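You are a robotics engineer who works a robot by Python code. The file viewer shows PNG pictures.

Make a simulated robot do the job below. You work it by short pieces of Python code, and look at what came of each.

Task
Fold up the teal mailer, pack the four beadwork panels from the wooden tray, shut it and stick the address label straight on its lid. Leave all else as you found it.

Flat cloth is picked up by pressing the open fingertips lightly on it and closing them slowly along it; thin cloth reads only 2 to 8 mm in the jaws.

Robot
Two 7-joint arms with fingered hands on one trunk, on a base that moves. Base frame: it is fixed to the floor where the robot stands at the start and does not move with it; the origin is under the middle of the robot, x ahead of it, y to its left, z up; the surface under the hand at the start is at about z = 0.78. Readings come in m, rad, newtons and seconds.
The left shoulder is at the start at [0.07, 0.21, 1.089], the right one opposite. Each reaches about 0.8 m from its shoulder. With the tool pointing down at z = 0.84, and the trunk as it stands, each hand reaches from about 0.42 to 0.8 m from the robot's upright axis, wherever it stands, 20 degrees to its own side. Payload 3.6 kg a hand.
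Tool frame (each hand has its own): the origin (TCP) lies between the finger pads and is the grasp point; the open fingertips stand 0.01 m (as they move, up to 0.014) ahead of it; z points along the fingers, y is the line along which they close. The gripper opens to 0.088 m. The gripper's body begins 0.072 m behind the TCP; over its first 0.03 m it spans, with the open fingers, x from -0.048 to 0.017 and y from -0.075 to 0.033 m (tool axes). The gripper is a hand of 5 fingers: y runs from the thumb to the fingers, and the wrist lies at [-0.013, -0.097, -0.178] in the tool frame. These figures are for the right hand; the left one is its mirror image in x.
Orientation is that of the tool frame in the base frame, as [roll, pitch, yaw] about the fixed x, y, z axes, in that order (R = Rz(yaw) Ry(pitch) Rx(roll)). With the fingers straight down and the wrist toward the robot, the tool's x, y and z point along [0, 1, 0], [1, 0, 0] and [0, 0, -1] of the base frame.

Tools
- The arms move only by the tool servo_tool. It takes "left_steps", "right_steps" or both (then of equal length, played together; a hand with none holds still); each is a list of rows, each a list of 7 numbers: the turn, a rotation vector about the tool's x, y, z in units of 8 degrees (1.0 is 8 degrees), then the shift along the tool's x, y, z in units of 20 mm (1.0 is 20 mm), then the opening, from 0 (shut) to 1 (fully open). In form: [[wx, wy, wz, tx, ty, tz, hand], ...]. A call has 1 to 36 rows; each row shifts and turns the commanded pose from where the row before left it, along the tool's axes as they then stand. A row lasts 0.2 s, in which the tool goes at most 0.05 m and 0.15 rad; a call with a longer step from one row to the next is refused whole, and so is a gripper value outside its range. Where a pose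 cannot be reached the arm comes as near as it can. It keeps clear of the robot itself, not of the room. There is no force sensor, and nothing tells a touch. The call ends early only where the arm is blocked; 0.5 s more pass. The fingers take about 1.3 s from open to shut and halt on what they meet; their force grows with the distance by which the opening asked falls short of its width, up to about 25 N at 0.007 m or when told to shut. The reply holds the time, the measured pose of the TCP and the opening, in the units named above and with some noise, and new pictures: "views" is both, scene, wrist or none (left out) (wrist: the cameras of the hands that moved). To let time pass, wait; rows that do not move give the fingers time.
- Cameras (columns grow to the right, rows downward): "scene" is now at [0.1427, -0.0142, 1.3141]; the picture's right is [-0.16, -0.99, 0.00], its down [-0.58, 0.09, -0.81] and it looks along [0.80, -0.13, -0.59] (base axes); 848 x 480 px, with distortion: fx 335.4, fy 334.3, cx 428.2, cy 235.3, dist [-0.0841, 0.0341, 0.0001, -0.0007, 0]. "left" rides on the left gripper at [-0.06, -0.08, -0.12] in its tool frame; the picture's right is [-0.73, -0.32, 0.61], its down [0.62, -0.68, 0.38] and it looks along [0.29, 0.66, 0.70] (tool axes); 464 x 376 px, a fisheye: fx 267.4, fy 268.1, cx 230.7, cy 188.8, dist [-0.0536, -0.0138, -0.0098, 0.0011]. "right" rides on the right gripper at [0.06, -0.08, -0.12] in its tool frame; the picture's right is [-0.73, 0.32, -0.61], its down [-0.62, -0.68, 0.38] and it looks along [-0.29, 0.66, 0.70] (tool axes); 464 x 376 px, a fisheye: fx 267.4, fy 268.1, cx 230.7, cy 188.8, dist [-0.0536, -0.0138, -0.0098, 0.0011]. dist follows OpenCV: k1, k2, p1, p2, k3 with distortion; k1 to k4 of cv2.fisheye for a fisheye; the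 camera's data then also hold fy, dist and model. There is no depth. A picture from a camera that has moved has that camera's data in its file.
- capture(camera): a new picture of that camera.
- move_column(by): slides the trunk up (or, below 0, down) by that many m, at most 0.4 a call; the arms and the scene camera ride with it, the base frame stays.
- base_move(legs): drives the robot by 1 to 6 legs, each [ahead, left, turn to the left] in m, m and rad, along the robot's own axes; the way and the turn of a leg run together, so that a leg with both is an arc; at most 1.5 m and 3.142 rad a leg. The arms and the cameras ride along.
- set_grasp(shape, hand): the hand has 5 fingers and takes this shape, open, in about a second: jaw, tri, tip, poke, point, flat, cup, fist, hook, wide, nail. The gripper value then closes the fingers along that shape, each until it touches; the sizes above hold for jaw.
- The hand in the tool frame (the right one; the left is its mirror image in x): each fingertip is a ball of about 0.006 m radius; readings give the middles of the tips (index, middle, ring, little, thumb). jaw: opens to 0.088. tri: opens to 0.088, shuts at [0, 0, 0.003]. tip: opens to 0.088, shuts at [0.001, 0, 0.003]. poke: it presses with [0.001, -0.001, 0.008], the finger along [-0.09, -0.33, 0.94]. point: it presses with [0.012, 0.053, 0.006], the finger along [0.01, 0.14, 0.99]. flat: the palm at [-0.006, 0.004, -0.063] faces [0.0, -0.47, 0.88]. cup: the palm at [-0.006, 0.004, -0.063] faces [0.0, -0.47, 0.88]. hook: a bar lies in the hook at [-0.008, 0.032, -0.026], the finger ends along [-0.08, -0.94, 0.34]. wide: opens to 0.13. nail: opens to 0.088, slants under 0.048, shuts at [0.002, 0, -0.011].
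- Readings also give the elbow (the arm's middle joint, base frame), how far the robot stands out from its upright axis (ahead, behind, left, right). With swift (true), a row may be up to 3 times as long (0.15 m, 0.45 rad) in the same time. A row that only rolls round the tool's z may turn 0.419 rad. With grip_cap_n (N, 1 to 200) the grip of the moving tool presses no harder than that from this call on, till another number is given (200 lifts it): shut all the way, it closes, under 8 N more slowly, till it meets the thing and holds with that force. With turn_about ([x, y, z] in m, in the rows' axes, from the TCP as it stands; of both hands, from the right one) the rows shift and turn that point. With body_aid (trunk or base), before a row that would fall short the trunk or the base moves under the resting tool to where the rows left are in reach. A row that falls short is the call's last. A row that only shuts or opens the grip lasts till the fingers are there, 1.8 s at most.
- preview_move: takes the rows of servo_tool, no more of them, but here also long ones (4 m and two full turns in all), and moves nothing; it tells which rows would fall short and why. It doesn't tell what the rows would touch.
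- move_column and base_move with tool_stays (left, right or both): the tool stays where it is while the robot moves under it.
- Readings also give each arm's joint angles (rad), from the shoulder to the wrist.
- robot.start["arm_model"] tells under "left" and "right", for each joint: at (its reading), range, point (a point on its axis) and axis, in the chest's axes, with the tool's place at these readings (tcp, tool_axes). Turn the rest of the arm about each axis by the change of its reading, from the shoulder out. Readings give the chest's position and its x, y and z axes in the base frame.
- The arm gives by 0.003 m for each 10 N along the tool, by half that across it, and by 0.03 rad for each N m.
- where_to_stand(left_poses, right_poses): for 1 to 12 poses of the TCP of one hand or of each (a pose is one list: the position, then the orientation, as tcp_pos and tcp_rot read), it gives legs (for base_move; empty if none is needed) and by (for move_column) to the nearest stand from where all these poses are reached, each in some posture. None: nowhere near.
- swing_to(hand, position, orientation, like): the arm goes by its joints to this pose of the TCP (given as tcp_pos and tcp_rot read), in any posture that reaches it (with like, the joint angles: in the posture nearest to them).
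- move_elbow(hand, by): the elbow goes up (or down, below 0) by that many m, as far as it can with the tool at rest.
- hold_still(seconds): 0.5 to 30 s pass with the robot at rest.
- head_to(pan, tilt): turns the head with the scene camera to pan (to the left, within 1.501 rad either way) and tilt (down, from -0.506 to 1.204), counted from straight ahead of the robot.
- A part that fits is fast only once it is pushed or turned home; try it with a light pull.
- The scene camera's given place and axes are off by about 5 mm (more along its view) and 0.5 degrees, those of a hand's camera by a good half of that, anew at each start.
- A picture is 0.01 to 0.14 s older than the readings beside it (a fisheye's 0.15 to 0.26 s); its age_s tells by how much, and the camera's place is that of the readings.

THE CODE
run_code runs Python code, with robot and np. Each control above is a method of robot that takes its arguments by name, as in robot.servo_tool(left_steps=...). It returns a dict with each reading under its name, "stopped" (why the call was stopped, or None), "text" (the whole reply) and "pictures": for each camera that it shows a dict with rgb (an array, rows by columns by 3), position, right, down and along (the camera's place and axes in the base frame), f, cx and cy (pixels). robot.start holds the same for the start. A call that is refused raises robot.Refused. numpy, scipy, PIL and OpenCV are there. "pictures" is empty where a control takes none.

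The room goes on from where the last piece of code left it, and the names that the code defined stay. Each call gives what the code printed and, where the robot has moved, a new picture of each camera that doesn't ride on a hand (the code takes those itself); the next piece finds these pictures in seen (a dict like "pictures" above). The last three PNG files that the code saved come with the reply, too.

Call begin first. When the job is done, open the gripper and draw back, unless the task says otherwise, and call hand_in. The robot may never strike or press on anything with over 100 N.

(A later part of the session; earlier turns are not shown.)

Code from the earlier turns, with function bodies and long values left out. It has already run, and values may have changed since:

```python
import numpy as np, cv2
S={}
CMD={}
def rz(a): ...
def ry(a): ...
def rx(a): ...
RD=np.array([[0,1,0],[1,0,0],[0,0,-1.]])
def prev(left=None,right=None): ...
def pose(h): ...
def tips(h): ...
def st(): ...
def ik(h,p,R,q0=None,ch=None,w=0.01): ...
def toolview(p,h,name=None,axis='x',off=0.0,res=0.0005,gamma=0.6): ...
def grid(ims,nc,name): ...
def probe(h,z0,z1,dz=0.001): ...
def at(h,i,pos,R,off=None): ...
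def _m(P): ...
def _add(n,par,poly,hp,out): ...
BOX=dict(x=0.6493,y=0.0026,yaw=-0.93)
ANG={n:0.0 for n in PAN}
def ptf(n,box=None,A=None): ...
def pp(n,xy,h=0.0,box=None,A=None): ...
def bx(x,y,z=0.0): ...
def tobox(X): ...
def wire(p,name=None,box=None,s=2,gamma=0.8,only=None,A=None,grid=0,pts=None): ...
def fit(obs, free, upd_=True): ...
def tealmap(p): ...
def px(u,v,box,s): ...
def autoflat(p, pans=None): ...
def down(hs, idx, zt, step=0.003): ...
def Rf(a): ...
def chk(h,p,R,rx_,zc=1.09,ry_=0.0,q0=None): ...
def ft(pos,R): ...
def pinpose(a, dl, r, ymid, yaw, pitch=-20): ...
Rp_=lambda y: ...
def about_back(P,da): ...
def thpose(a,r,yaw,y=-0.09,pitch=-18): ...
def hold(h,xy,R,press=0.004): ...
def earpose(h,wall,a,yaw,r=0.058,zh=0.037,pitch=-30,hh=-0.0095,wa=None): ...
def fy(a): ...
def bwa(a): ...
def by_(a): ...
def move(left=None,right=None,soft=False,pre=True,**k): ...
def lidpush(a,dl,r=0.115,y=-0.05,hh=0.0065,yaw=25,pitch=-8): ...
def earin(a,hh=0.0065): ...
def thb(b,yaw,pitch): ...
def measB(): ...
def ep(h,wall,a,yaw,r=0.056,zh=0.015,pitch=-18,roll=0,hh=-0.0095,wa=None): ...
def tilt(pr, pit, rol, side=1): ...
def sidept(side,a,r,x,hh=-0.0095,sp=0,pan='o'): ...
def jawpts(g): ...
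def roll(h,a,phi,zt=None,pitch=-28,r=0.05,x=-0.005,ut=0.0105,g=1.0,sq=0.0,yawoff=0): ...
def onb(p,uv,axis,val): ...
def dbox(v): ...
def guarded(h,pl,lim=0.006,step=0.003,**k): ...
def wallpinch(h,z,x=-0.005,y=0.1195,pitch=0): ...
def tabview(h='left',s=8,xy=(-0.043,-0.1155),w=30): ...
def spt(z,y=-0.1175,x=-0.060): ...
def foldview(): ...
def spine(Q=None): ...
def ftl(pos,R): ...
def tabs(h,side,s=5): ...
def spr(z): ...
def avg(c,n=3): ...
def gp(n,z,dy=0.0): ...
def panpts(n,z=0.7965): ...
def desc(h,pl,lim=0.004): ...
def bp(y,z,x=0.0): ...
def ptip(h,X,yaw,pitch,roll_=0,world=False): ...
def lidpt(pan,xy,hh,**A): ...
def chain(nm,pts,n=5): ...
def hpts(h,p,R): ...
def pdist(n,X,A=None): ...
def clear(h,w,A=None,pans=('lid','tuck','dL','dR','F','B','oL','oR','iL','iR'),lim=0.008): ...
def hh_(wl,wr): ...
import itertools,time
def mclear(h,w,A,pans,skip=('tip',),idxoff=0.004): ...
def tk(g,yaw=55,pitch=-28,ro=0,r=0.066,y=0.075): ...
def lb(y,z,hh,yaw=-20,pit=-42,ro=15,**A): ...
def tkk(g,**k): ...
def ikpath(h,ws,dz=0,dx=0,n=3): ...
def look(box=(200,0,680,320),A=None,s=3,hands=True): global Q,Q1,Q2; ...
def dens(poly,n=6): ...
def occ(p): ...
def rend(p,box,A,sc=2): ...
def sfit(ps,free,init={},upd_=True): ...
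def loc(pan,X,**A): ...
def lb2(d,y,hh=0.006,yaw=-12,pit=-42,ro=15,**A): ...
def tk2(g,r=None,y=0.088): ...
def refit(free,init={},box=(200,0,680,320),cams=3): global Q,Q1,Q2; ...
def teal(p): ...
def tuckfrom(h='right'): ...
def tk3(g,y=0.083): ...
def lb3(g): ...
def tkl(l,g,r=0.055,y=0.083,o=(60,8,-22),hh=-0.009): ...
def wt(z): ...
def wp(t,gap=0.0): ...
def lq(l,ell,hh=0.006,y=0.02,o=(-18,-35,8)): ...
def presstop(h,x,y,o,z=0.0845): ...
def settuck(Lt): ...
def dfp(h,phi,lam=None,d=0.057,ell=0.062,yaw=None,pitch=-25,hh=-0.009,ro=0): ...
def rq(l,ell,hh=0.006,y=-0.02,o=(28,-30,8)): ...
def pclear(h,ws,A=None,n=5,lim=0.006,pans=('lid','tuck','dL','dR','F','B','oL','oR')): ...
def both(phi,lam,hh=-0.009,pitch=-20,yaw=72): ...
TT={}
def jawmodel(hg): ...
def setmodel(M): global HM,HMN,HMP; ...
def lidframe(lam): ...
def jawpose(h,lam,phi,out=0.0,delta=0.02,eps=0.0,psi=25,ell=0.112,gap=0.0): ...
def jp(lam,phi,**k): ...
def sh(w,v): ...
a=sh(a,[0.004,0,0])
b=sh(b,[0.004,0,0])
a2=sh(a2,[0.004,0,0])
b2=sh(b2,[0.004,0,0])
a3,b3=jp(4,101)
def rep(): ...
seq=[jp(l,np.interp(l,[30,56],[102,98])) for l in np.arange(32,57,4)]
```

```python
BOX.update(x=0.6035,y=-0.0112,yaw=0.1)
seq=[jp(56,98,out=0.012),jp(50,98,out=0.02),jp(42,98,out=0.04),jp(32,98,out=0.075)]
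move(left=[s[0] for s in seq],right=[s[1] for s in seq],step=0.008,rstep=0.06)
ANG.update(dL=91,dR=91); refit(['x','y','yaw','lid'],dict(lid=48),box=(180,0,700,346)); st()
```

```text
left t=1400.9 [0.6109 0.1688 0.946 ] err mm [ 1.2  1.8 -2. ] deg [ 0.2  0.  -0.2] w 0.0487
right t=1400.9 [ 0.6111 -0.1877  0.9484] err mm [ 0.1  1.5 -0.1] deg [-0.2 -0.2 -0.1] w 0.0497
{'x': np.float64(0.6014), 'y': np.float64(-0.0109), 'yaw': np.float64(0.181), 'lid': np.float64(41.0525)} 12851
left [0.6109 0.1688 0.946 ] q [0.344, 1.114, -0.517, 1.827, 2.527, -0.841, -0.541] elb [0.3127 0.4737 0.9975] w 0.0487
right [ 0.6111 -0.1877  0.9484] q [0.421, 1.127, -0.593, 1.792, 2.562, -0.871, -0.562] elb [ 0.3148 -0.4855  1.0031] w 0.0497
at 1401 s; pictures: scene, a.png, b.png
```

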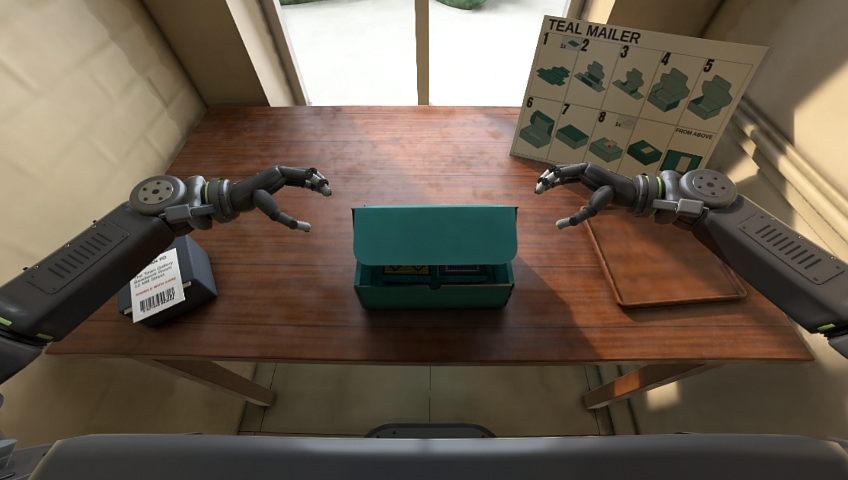

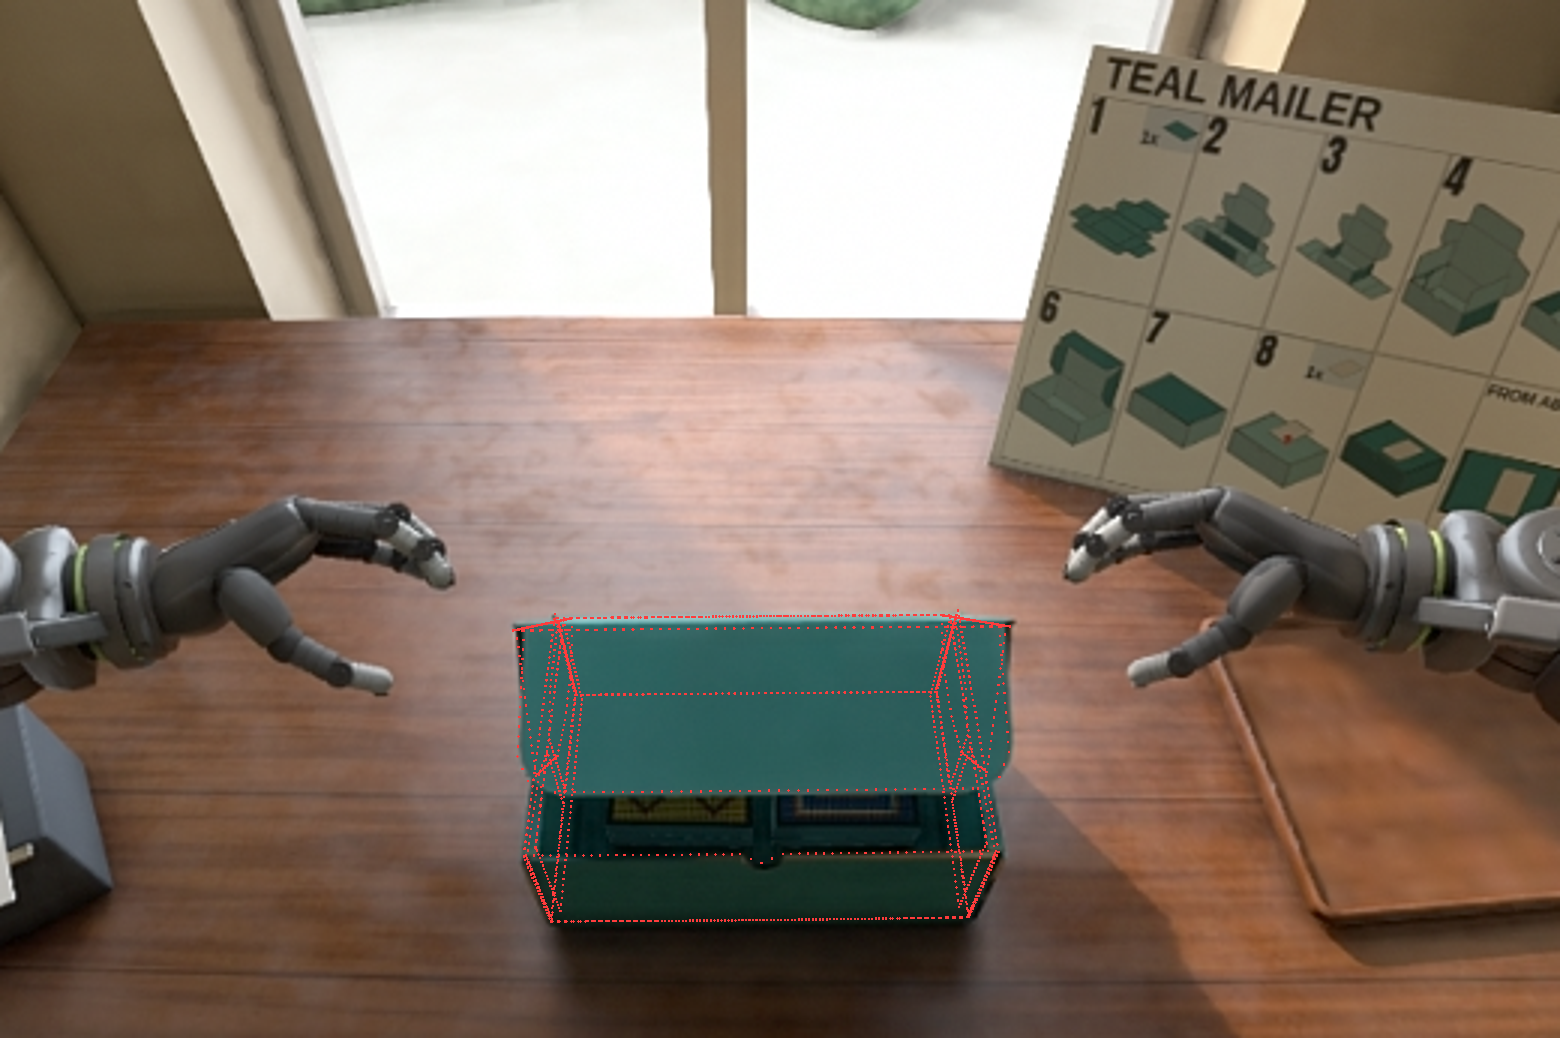

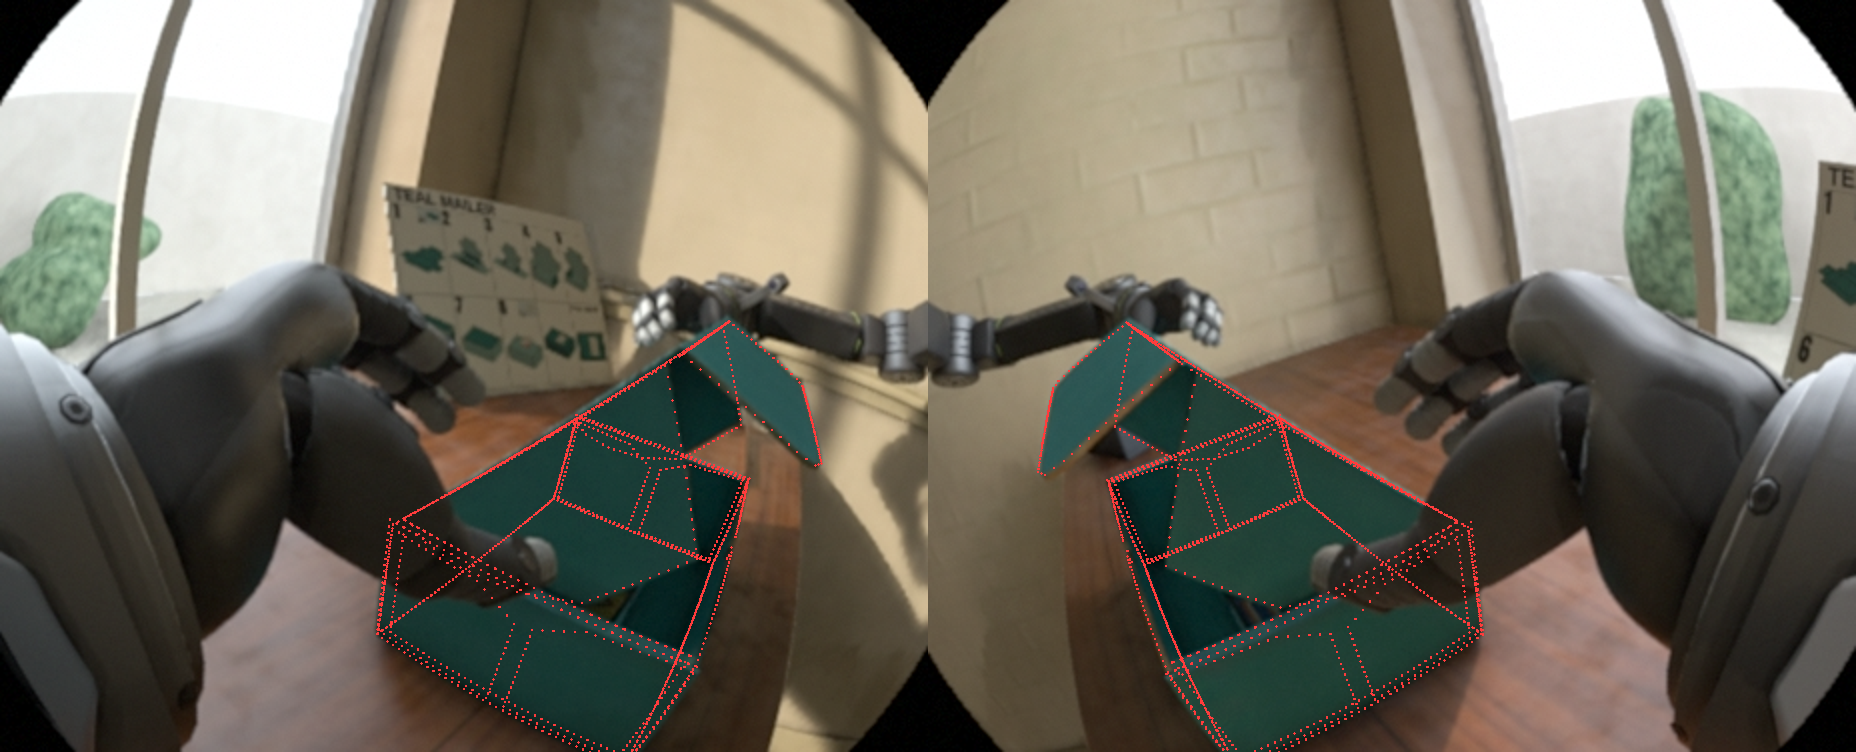

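```python
BOX.update(x=0.6018,y=-0.011,yaw=0.15); ANG.update(tuck=68)
for g in(100,104,108,112,116):
    ls=np.arange(40,80,0.25); z=[tobox(pp('tuck',(.3225+.074,0),-0.003,A=dict(lid=l,tuck=g)))[2] for l in ls]; l=ls[np.argmin(np.abs(np.array(z)-0.085))]
    print(g,l,np.round(tobox(pp('tuck',(.3225+.074,0),-0.003,A=dict(lid=l,tuck=g))),4))
print('front inner top',np.round(tobox(pp('F',(-.1655,.05),0)),4),'back outer',np.round(tobox(pp('B',(.14,0),-0.003)),4))
def scaleTT(h,hg):
    T=TT[h].copy(); T[:4,1]=hg; T[4,1]=-hg; return T
def tuckpose(h,lam,g,r=0.052,y=0.088,delta=0.025,psi=22,gap=0.0,out=0.0,fw=0.0,T=None):
    s=1 if h=='left' else -1; el,en,O=lidframe(lam); ey=dbox([0,s,0]); T=TT[h] if T is None else T
    th=T[4]; ix=(T[0]+T[1])/2; v=ix-th; Ls=np.linalg.norm(v); v=v/Ls
    P=pp('tuck',(.3225+r,s*(y+out)),-0.009,A=dict(lid=lam,tuck=g))+el*fw
    n=0.009+gap-(P-O)@en; eps=-np.sqrt(max(Ls**2-delta**2-n**2,0))
    u=(en*n-ey*delta+el*eps); u/=np.linalg.norm(u)
    z0=-ey-u*(-ey@u); z0/=np.linalg.norm(z0); b=el-u*(el@u)-z0*(el@z0); b/=np.linalg.norm(b)
    z=z0*np.cos(np.radians(psi))-b*np.sin(np.radians(psi))
    zt=np.array([0,0,1.])-v*v[2]; zt/=np.linalg.norm(zt)
    R=np.column_stack([np.cross(u,z),u,z])@np.column_stack([np.cross(v,zt),v,zt]).T
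    return (P-R@th,R)
Tn=scaleTT('right',0.035); setmodel(jawmodel(0.035))
for delta,psi in[(0.028,22),(0.032,15),(0.032,25)]:
  q=None
  for lam,g in[(41,68),(41,110),(55,110),(68,106)]:
    w=tuckpose('right',lam,g,delta=delta,psi=psi,T=Tn,gap=0.003 if g<80 else 0); q,e=ik('right',*w,q0=q); X=hpts('right',*w)
    print(delta,psi,lam,g,np.round(q,2),round(e,3),'wr',np.round(X[-2],2),'th',np.round(tobox(w[0]+w[1]@Tn[4]),3),{k:float(v) for k,v in clear('right',w,dict(lid=lam,tuck=g),lim=0.004).items()})
```

```text
100 61.75 [-0.0861  0.      0.085 ]
104 61.25 [-0.0811  0.      0.0849]
108 60.75 [-0.0761  0.      0.085 ]
112 60.5 [-0.071  -0.      0.0847]
116 60.25 [-0.0659 -0.      0.0847]
front inner top [-0.0808  0.05    0.084 ] back outer [ 0.0835 -0.      0.0585]
0.028 22 41 68 [ 0.63  1.2  -0.88  2.23  2.17 -0.42  0.07] 0.0 wr [ 0.53 -0.28  1.03] th [-0.078 -0.088  0.191] {'lid:fg': 3.9, 'lid:tip': -1.9, 'tuck:tip': 0.5, 'tuck:th': 2.5}
0.028 22 41 110 [ 0.48  1.11 -0.78  2.15  2.2  -0.43 -0.22] 0.0 wr [ 0.54 -0.28  1.  ] th [-0.059 -0.088  0.158] {'lid:fg': 4.0, 'lid:tip': -1.8, 'tuck:tip': 0.3, 'tuck:th': 1.9}
0.028 22 55 110 [ 0.16  1.03 -0.55  2.17  2.24 -0.43 -0.64] 0.0 wr [ 0.51 -0.28  0.96] th [-0.073 -0.088  0.123] {'lid:fg': 4.0, 'lid:tip': -1.8, 'tuck:tip': 0.3, 'tuck:th': 1.9}
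0.028 22 68 106 [-0.09  0.87 -0.37  2.14  2.27 -0.54 -1.05] 0.0 wr [ 0.49 -0.28  0.92] th [-0.082 -0.088  0.088] {'lid:tip': -1.2, 'tuck:tip': 0.3, 'tuck:th': 2.0, 'F:tip': -3.1, 'F:th': -1.8}
0.032 15 41 68 [ 0.55  1.13 -0.8   2.15  2.39 -0.54 -0.17] 0.0 wr [ 0.54 -0.29  1.02] th [-0.078 -0.088  0.191] {'lid:tip': -1.6, 'tuck:tip': 0.4, 'tuck:th': 1.7}
0.032 15 41 110 [ 0.44  1.03 -0.71  2.06  2.38 -0.57 -0.46] 0.0 wr [ 0.55 -0.29  0.99] th [-0.059 -0.088  0.158] {'lid:tip': -0.4, 'tuck:tip': 0.3, 'tuck:th': 1.0}
0.032 15 55 110 [ 0.2   0.98 -0.56  2.08  2.39 -0.59 -0.82] 0.0 wr [ 0.53 -0.29  0.95] th [-0.073 -0.088  0.123] {'lid:tip': -0.4, 'tuck:tip': 0.3, 'tuck:th': 1.0}
0.032 15 68 106 [ 0.    0.87 -0.42  2.06  2.38 -0.69 -1.2 ] 0.0 wr [ 0.51 -0.29  0.91] th [-0.082 -0.088  0.088] {'lid:tip': -0.1, 'tuck:tip': 0.3, 'tuck:th': 1.2, 'F:tip': -3.1, 'F:th': -2.2}
0.032 25 41 68 [ 0.64  1.18 -0.84  2.23  2.07 -0.48  0.09] 0.0 wr [ 0.53 -0.28  1.04] th [-0.078 -0.088  0.191] {'lid:tip': 0.4, 'tuck:tip': 0.5, 'tuck:th': 2.9}
0.032 25 41 110 [ 0.48  1.11 -0.75  2.17  2.09 -0.45 -0.24] 0.0 wr [ 0.53 -0.28  1.01] th [-0.059 -0.088  0.158] {'lid:tip': -0.1, 'tuck:tip': 0.3, 'tuck:th': 2.2}
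0.032 25 55 110 [ 0.16  1.04 -0.54  2.21  2.13 -0.42 -0.66] 0.0 wr [ 0.5  -0.28  0.97] th [-0.073 -0.088  0.123] {'lid:tip': -0.1, 'tuck:tip': 0.3, 'tuck:th': 2.2}
0.032 25 68 106 [-0.12  0.86 -0.34  2.19  2.17 -0.53 -1.13] 0.0 wr [ 0.48 -0.28  0.93] th [-0.082 -0.088  0.088] {'lid:tip': -0.4, 'tuck:tip': 0.4, 'tuck:th': 2.4, 'F:tip': -3.1, 'F:th': -1.5}
at 1401 s; pictures: none, as the robot has not moved
```

```python
setmodel(jawmodel(0.0305))
for h in('left','right'):
    p,R=pose(h); print(np.round((tips(h)-p)@R-TT[h],4).max())
TP=dict(r=0.045,y=0.086,delta=0.026,psi=18)
def tp(lam,g,**k): return tuckpose('right',lam,g,**{**TP,**k})
q=None
for lam,g,fw,gg in[(41,111,0.046,68),(41,111,0.02,88),(41,111,0,111),(55,111,0,111),(66,109,0,109)]:
    w=tp(lam,g,fw=fw); q,e=ik('right',*w,q0=q); X=hpts('right',*w)
    print(lam,g,np.round(q,2),round(e,3),'wr',np.round(X[-2],2),'th',np.round(tobox(w[0]+w[1]@TT['right'][4]),3),{k:float(v) for k,v in clear('right',w,dict(lid=lam,tuck=gg),lim=0.004).items()})
def stop(x=0.0,z=0.052,yaw=-85,pit=-12,y=-0.075):
    R=rz(BOX['yaw']+yaw)@ry(pit)@RD
    return (bx(0.0845+0.0065+x,y,z)-R@TT['left'][0],R)
w=stop(); print(np.round(ik('left',*w)[0],2),[np.round(tobox(w[0]+w[1]@t),3) for t in TT['left'][[0,4]]])
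for l in(41,66): print(clear('left',w,dict(lid=l),lim=0.02),hh_(w,tp(l,111)))
s1=stop(0.02,0.12,y=-0.03); s0=stop(0.0,0.16,y=0.14,yaw=-80,pit=-20)
Lp=[s0,s1,stop(0.012),stop(0.002)]
print(pclear('left',Lp)); ikpath('left',Lp,n=5); prev(left=Lp)
Rp=[sh(tp(41,111,fw=0.056,out=0.07),[0,0,0.006]),sh(tp(41,111,fw=0.056),[0.003,0,0.004])]
print(pclear('right',Rp)); prev(right=Rp+[tp(41,111),tp(55,111),tp(66,109)]);
```

```text
0.0017
0.001
41 111 [ 0.45  1.2  -0.71  2.27  2.39 -0.4  -0.39] 0.0 wr [ 0.51 -0.29  1.03] th [-0.086 -0.086  0.198] {'lid:tip': 3.9, 'tuck:tip': 3.7}
41 111 [ 0.45  1.13 -0.73  2.19  2.38 -0.44 -0.44] 0.0 wr [ 0.53 -0.29  1.01] th [-0.068 -0.086  0.179] {'lid:tip': 0.4, 'tuck:tip': 2.0, 'tuck:th': 3.6}
41 111 [ 0.45  1.08 -0.74  2.11  2.37 -0.48 -0.47] 0.0 wr [ 0.54 -0.29  0.99] th [-0.055 -0.086  0.164] {'lid:tip': 0.4, 'tuck:tip': -0.0, 'tuck:th': 1.1}
55 111 [ 0.17  1.01 -0.54  2.14  2.39 -0.51 -0.86] 0.0 wr [ 0.52 -0.29  0.96] th [-0.071 -0.086  0.129] {'lid:tip': 0.4, 'tuck:tip': -0.0, 'tuck:th': 1.1}
66 109 [-0.02  0.9  -0.41  2.11  2.39 -0.6  -1.18] 0.0 wr [ 0.5  -0.29  0.92] th [-0.078 -0.086  0.1  ] {'lid:tip': 0.5, 'tuck:tip': 0.0, 'tuck:th': 1.3}
[ 0.99  0.36 -1.14  1.38  1.55 -0.96 -0.75] [array([ 0.091, -0.075,  0.052]), array([ 0.091, -0.015,  0.04 ])]
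{'lid:fg': np.float64(14.0), 'lid:cam': np.float64(-22.7), 'lid:idx': np.float64(-0.9), 'lid:th': np.float64(-4.1), 'B:fg': np.float64(13.6), 'B:tip': np.float64(1.1), 'B:idx': np.float64(-1.3), 'B:th': np.float64(-4.5)} 69.8
{'lid:fg': np.float64(14.5), 'lid:cam': np.float64(15.0), 'lid:idx': np.float64(-0.4), 'lid:th': np.float64(-3.5), 'B:fg': np.float64(13.6), 'B:tip': np.float64(1.1), 'B:idx': np.float64(-1.3), 'B:th': np.float64(-4.5)} 89.7
{'lid:cam': (-21.1, np.float64(4.0)), 'lid:th': (-2.1, np.float64(4.0)), 'B:th': (-2.5, np.float64(4.0)), 'lid:idx': (1.1, np.float64(4.0)), 'B:idx': (0.7, np.float64(4.0)), 'B:tip': (3.1, np.float64(4.0))}
left [ 0.87  0.87 -0.74  1.6   1.92 -1.18 -0.95] 0.0 max j6 -0.94
left [ 1.06  0.43 -1.    1.41  1.6  -1.13 -0.75] 0.0 max j6 -1.13
left [ 0.97  0.32 -1.07  1.31  1.52 -1.01 -0.8 ] 0.0 max j6 -1.01
left [ 0.96  0.34 -1.07  1.37  1.51 -1.   -0.76] 0.0 max j6 -1.0
every row is in reach
left fingertips at the last pose, as now bent (base frame): [[0.665, -0.36, 0.833], [0.679, -0.363, 0.833], [0.692, -0.365, 0.836], [0.705, -0.366, 0.846], [0.682, -0.301, 0.821]]
{}
every row is in reach
right fingertips at the last pose, as now bent (base frame): [[0.528, -0.302, 0.931], [0.539, -0.309, 0.925], [0.549, -0.319, 0.923], [0.557, -0.333, 0.924], [0.497, -0.323, 0.883]]
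at 1401 s; pictures: scene
```

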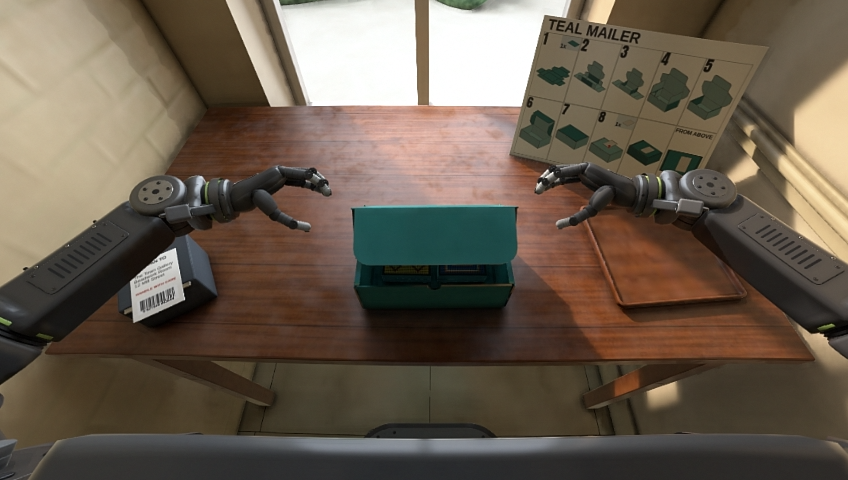

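```python
def stop(x=0.0,z=0.062,yaw=-85,pit=-12,y=-0.075,ro=15):
    R=rz(BOX['yaw']+yaw)@ry(pit)@rx(-ro)@RD
    return (bx(0.0835+0.0065+x,y,z)-R@TT['left'][0],R)
for yaw,pit,ro in itertools.product((-85,-80),(-12,0,10),(10,18,25)):
    w=stop(yaw=yaw,pit=pit,ro=ro); q,e=ik('left',*w)
    print(yaw,pit,ro,np.round(q,2),round(e,3),np.round(tobox(w[0]+w[1]@TT['left'][4]),3),{k:float(v) for k,v in clear('left',w,dict(lid=41),lim=0.02).items() if 'cam' in k or v<3})
```

```text
-85 -12 10 [ 1.05  0.3  -1.14  1.21  1.74 -1.09 -0.81] 0.0 [ 0.09  -0.015  0.049] {'lid:cam': 5.2, 'lid:th': 2.4, 'B:tip': 0.3, 'B:idx': 1.6, 'B:th': 0.7}
-85 -12 18 [ 1.08  0.23 -1.13  1.02  1.85 -1.21 -0.88] 0.0 [ 0.09  -0.016  0.048] {'B:tip': 0.2, 'B:idx': 2.6, 'B:th': 1.6}
-85 -12 25 [ 1.11  0.15 -1.12  0.83  1.93 -1.33 -0.93] 0.0 [ 0.09  -0.016  0.048] {'B:tip': -0.0, 'B:th': 2.1}
-85 0 10 [ 1.16  0.24 -1.22  1.18  1.63 -1.2  -0.65] 0.0 [ 0.09  -0.014  0.062] {'lid:th': 2.1, 'B:tip': 0.3, 'B:idx': 1.7, 'B:th': 1.0}
-85 0 18 [ 1.18  0.17 -1.22  1.    1.75 -1.29 -0.71] 0.0 [ 0.09  -0.014  0.061] {'B:tip': 0.3, 'B:idx': 2.7, 'B:th': 1.8}
-85 0 25 [ 1.19  0.1  -1.21  0.8   1.84 -1.38 -0.77] 0.0 [ 0.09  -0.014  0.06 ] {'B:tip': 0.0, 'B:th': 2.3}
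-85 10 10 [ 1.24  0.16 -1.3   1.11  1.57 -1.3  -0.56] 0.0 [ 0.09  -0.015  0.072] {'lid:th': 2.0, 'B:tip': 0.3, 'B:idx': 1.8, 'B:th': 1.3}
-85 10 18 [ 1.26  0.1  -1.29  0.92  1.69 -1.37 -0.61] 0.0 [ 0.09  -0.015  0.071] {'B:tip': 0.4, 'B:idx': 2.8, 'B:th': 2.1}
-85 10 25 [ 1.31  0.03 -1.41  0.72  1.9  -1.4  -0.69] 0.0 [ 0.09  -0.015  0.071] {'B:tip': 0.3, 'B:th': 2.7}
-80 -12 10 [ 1.02  0.34 -1.13  1.3   1.66 -1.02 -0.68] 0.0 [ 0.085 -0.016  0.049] {'lid:cam': -3.6, 'lid:th': -4.1, 'B:tip': -4.9, 'B:idx': 1.7, 'B:th': -5.1}
-80 -12 18 [ 1.05  0.28 -1.13  1.14  1.8  -1.12 -0.76] 0.0 [ 0.085 -0.016  0.048] {'lid:cam': 12.4, 'lid:th': 0.9, 'B:tip': -5.0, 'B:idx': 2.7, 'B:th': -4.0}
-80 -12 25 [ 1.07  0.22 -1.12  0.97  1.9  -1.23 -0.81] 0.0 [ 0.085 -0.016  0.048] {'B:tip': -5.2, 'B:th': -3.4}
-80 0 10 [ 1.14  0.27 -1.22  1.25  1.57 -1.15 -0.52] 0.0 [ 0.085 -0.014  0.062] {'lid:cam': 17.8, 'lid:th': -3.9, 'B:tip': -4.9, 'B:idx': 2.0, 'B:th': -4.6}
-80 0 18 [ 1.15  0.22 -1.21  1.1   1.71 -1.22 -0.59] 0.0 [ 0.085 -0.014  0.061] {'lid:th': -1.0, 'B:tip': -5.1, 'B:idx': 2.9, 'B:th': -3.9}
-80 0 25 [ 1.17  0.16 -1.2   0.93  1.81 -1.3  -0.64] 0.0 [ 0.084 -0.014  0.06 ] {'lid:th': 1.5, 'B:tip': -5.3, 'B:th': -3.3}
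-80 10 10 [ 1.23  0.19 -1.29  1.17  1.53 -1.27 -0.44] 0.0 [ 0.085 -0.015  0.072] {'lid:th': -3.5, 'B:tip': -4.6, 'B:idx': 2.2, 'B:th': -4.1}
-80 10 18 [ 1.24  0.14 -1.29  1.01  1.66 -1.33 -0.49] 0.0 [ 0.085 -0.015  0.071] {'lid:th': -2.2, 'B:tip': -4.8, 'B:th': -3.3}
-80 10 25 [ 1.24  0.08 -1.27  0.85  1.75 -1.39 -0.55] 0.0 [ 0.084 -0.015  0.071] {'lid:th': -1.0, 'B:tip': -5.0, 'B:th': -2.8}
at 1401 s; pictures: none, as the robot has not moved
```

```python
SP=dict(yaw=-85,pit=-3,ro=14)
s0=stop(0.01,0.16,y=0.15,yaw=-80,pit=-20,ro=5); s1=stop(0.02,0.125,y=-0.03,**SP)
Lp=[s0,s1,stop(0.014,0.08,**SP),stop(0.008,0.06,**SP)]
pc=pclear('left',Lp,lim=0.01); print(pc); assert all(v[0]>4 for v in pc.values())
move(left=Lp,step=0.02)
move(right=Rp,step=0.015)
look(box=(180,0,700,346)); st()
```

```text
{'B:tip': (8.3, np.float64(4.0)), 'B:th': (9.3, np.float64(4.0))}
left t=1407.2 [ 0.7029 -0.053   0.8403] err mm [-0.2  1.6 -3. ] deg [-0.1 -0.1 -0.1] w 0.0487
right t=1410.0 [ 0.5378 -0.0862  1.009 ] err mm [ 0.9  0.2 -0.7] deg [0.1 0.1 0. ] w 0.0497
left [ 0.7026 -0.0523  0.8414] q [1.22, 0.244, -1.351, 1.075, 1.862, -1.134, -0.761] elb [0.5262 0.2489 1.0309] w 0.0487
right [ 0.5378 -0.0862  1.009 ] q [0.279, 1.115, -0.459, 2.316, 2.128, -0.489, -0.127] elb [ 0.2968 -0.4864  0.9957] w 0.0497
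at 1410 s; pictures: scene, a.png, b.png
```

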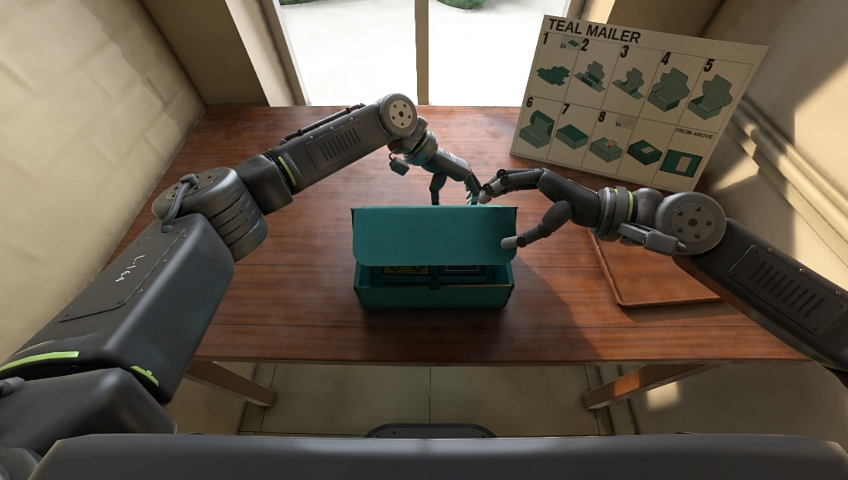

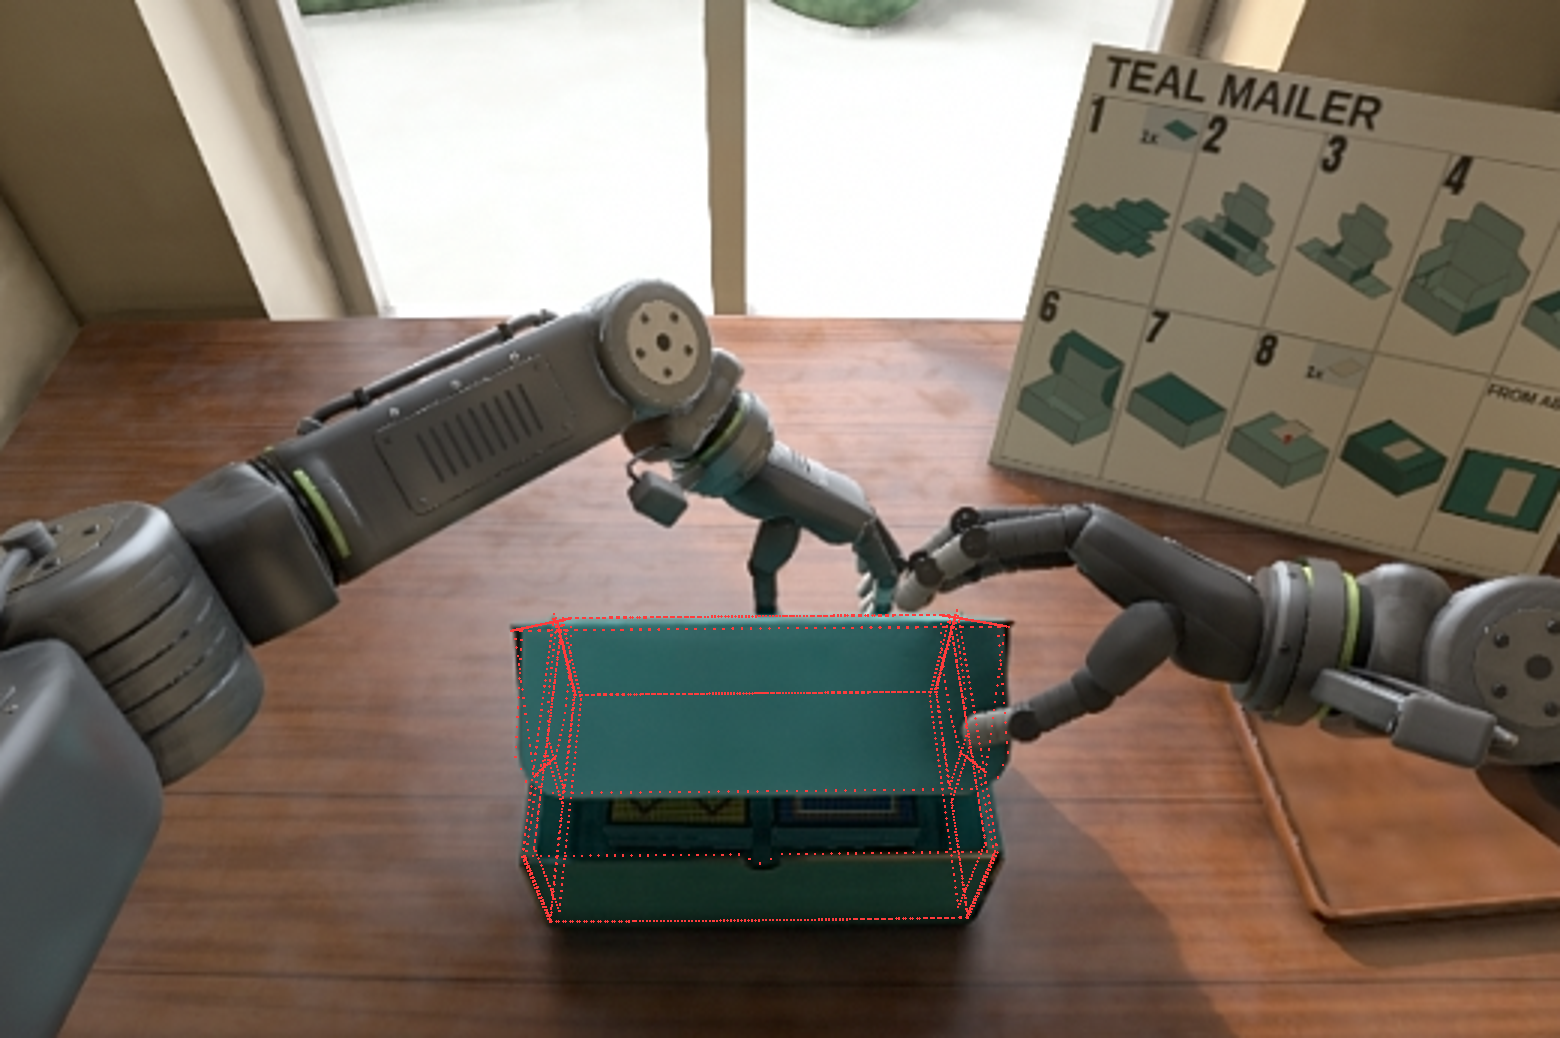

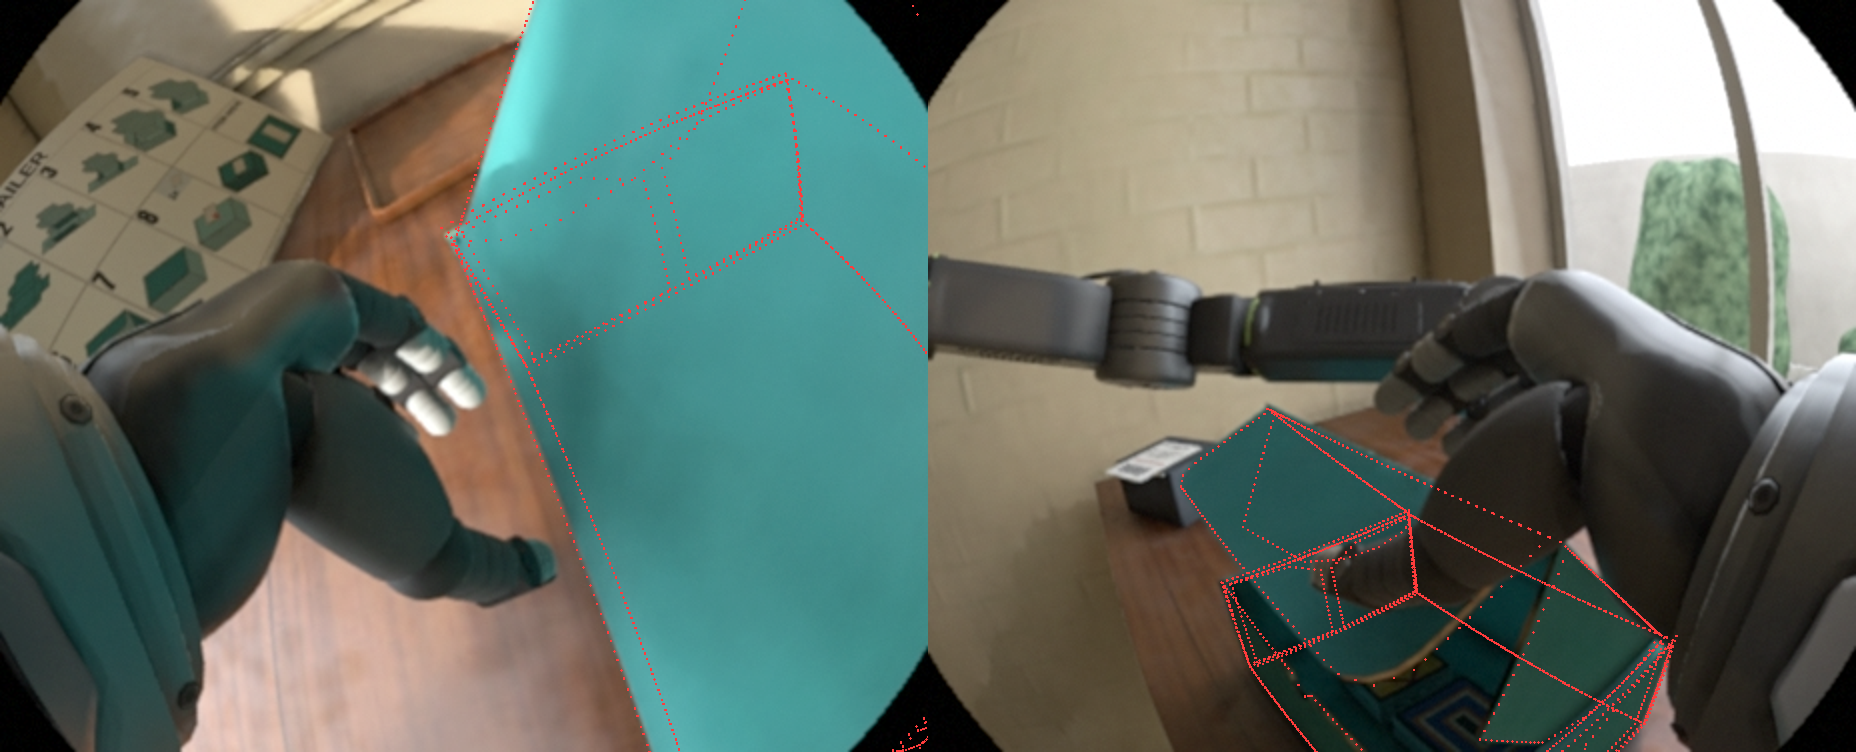

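```python
move(left=[stop(0.0,0.06,**SP)],step=0.004)
def tpn(lam,g,fw=0,n=0): 
    w=tp(lam,g,fw=fw); return sh(w,lidframe(lam)[1]*n)
move(right=[tpn(41,111,0.04,0.004),tpn(41,111,0.025,0.004),tpn(42,111,0.012,0.002),tpn(43,111)]+[tpn(l,111) for l in(46,49,52,55)],step=0.004,rstep=0.04)
ANG.update(tuck=108); refit(['x','y','yaw','lid'],dict(lid=55),box=(180,0,700,346))
def tuckth():
    gs=np.arange(60,130,0.5); e=[abs(loc('tuck',tips('right')[4],tuck=g)[2]+0.009) for g in gs]; return gs[np.argmin(e)]
print(tuckth(),loc('tuck',tips('right')[4]),loc('lid',tips('right')[0]),loc('lid',tips('right')[1]),np.round(tobox(tips('left')[0]),4),np.round(tobox(tips('left')[4]),4))
```

```text
left t=1410.7 [ 0.6963 -0.0525  0.8412] err mm [ 1.2  2.2 -2.1] deg [-0.1 -0.1 -0.1] w 0.0487
right t=1416.3 [ 0.553  -0.0875  0.9338] err mm [ 2.3 -1.1 -0.5] deg [-0.2  0.2 -0.1] w 0.0496
{'x': np.float64(0.6007), 'y': np.float64(-0.0119), 'yaw': np.float64(0.6025), 'lid': np.float64(56.6138)} 13604
116.0 [ 0.3633 -0.0864 -0.0033] [ 0.3074 -0.0577 -0.0143] [ 0.2945 -0.0613 -0.0134] [ 0.0921 -0.072   0.0568] [ 0.0919 -0.0109  0.0539]
at 1416 s; pictures: scene, a.png, b.png
```

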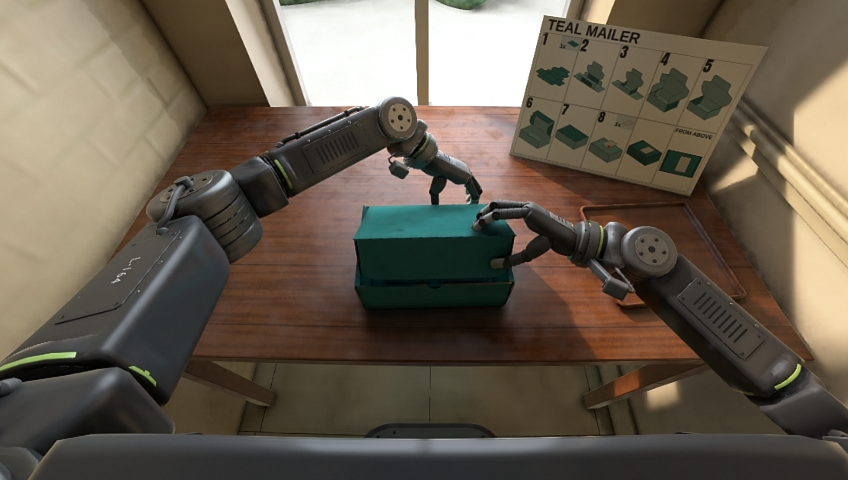

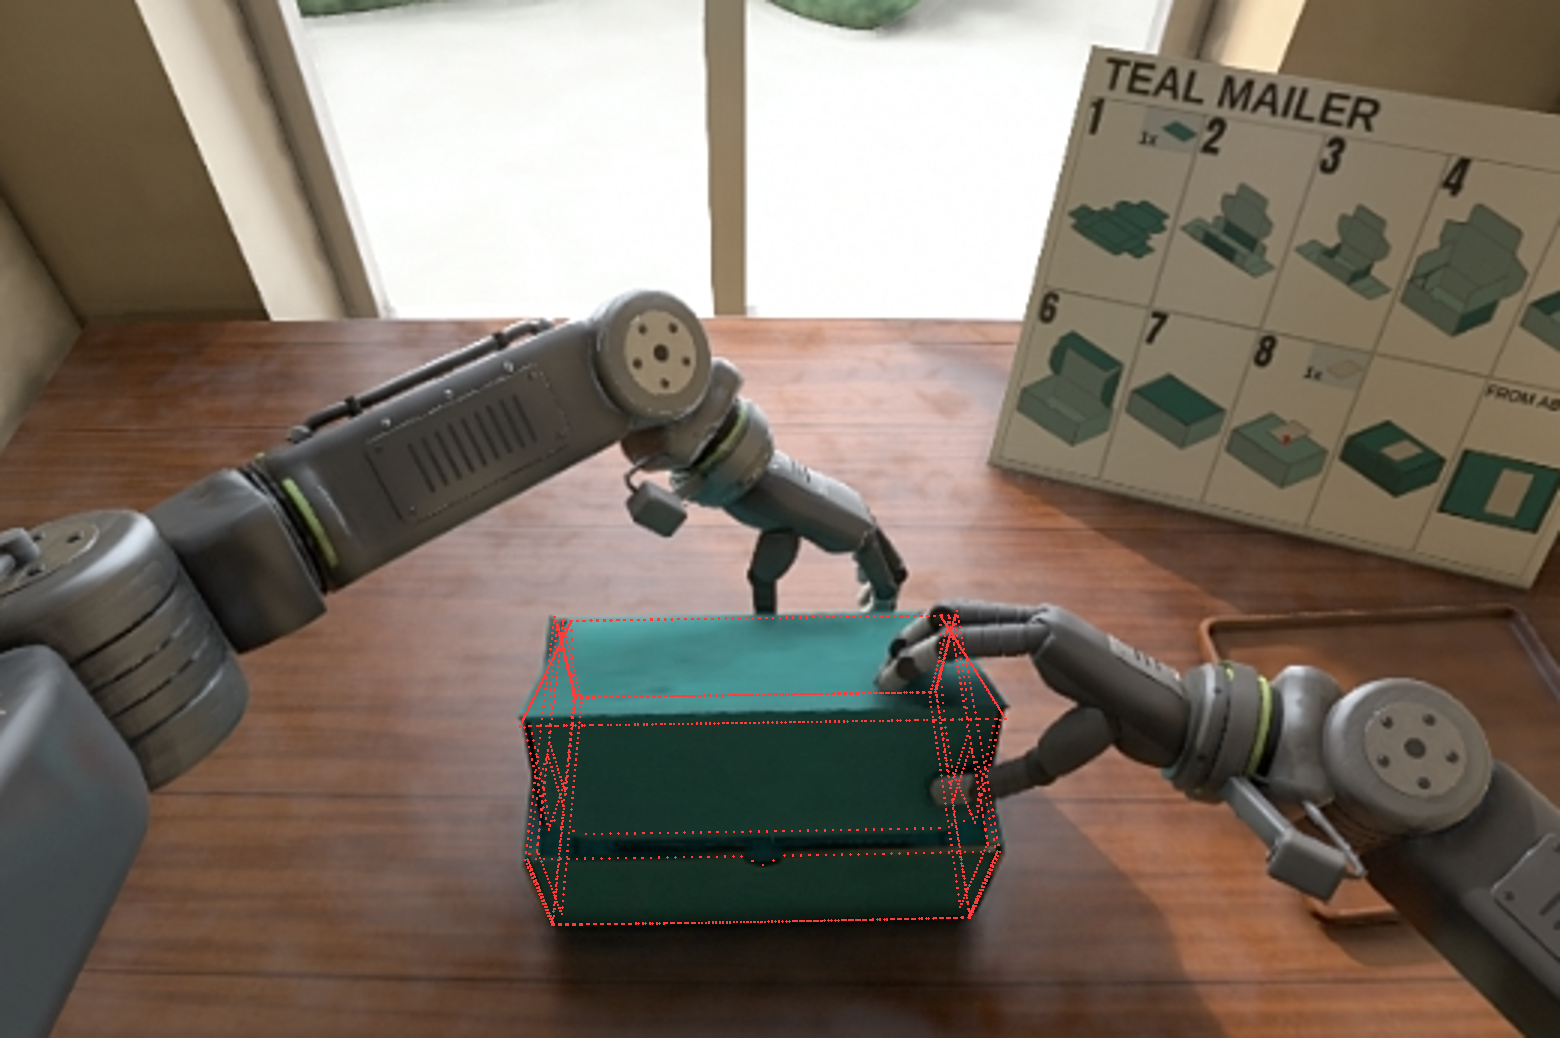

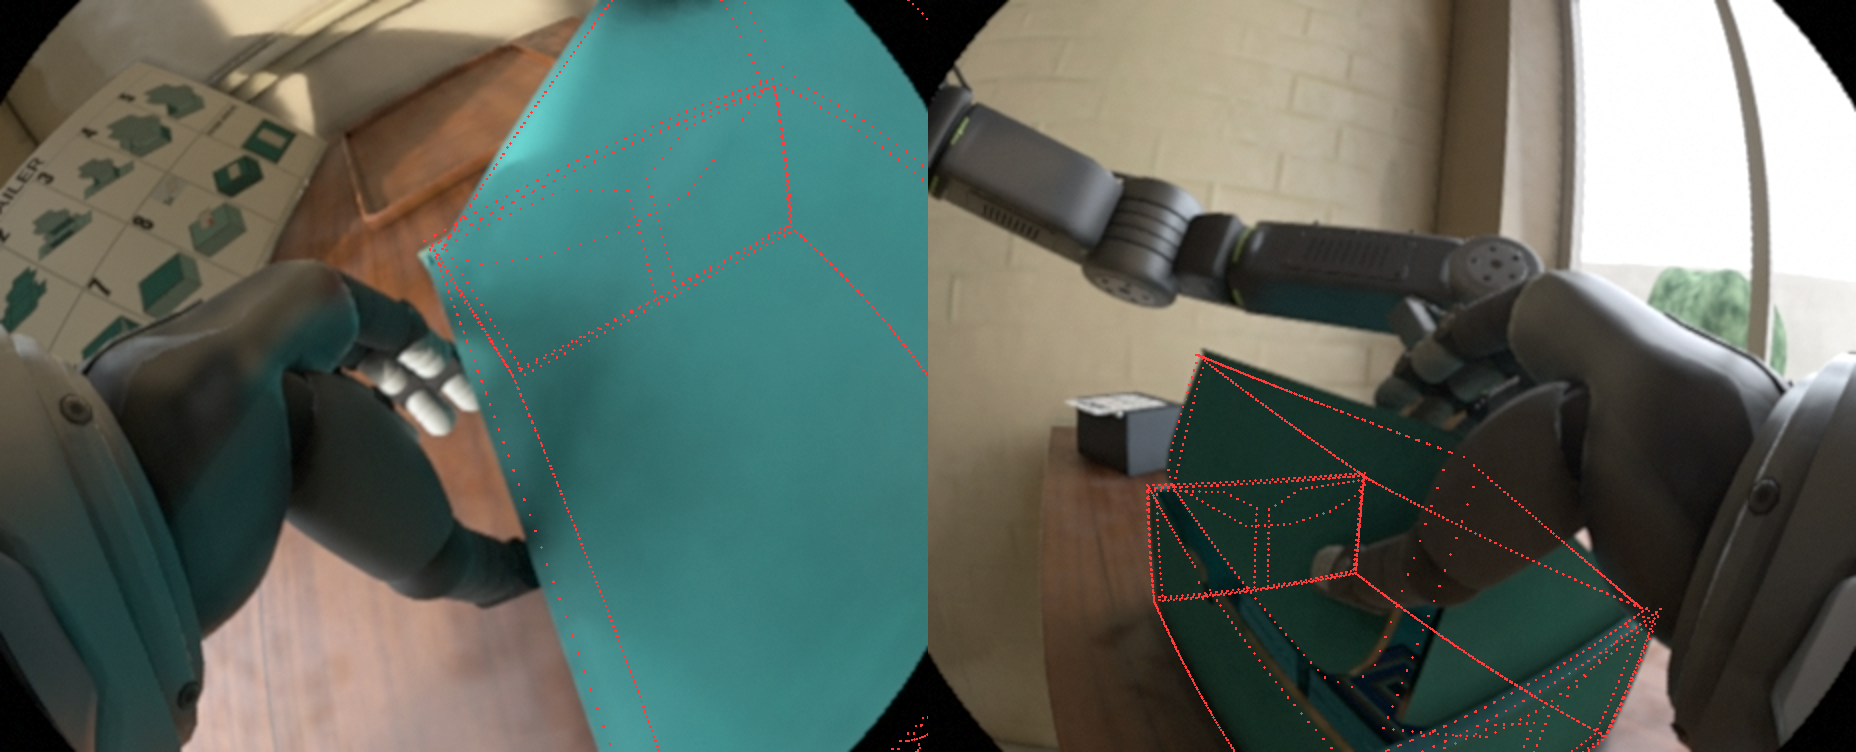

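```python
BOX.update(x=0.6018,y=-0.0113,yaw=0.3)
for l,g in[(58,110.5),(61,110),(63.5,109),(66,108),(67.5,106)]:
    move(right=[tpn(l,g)],step=0.004,rstep=0.04,quiet=True); e=pose('right')[0]-CMD['right'][0]
    print(l,np.round(e*1000,1),np.round(tobox(tips('right')[4]),4),S['right_gripper_width'])
    if np.linalg.norm(e)>0.006: break
ANG.update(tuck=107); refit(['x','y','yaw','lid'],dict(lid=67),box=(180,0,700,346))
```

```text
58 [ 1.9 -0.8  0.3] [-0.0714 -0.0876  0.1233] 0.048
61 [ 0.7 -0.3  0.4] [-0.0748 -0.0879  0.1154] 0.0484
63.5 [ 1.7 -1.2  2. ] [-0.0759 -0.0886  0.1104] 0.0498
66 [ 2.4 -1.9  5. ] [-0.0778 -0.0876  0.1067] 0.0519
67.5 [ 1.5 -2.   6.8] [-0.0816 -0.0884  0.1053] 0.0514
{'x': np.float64(0.6005), 'y': np.float64(-0.0125), 'yaw': np.float64(0.8847), 'lid': np.float64(62.8906)} 12408
at 1421 s; pictures: scene, a.png, b.png
```

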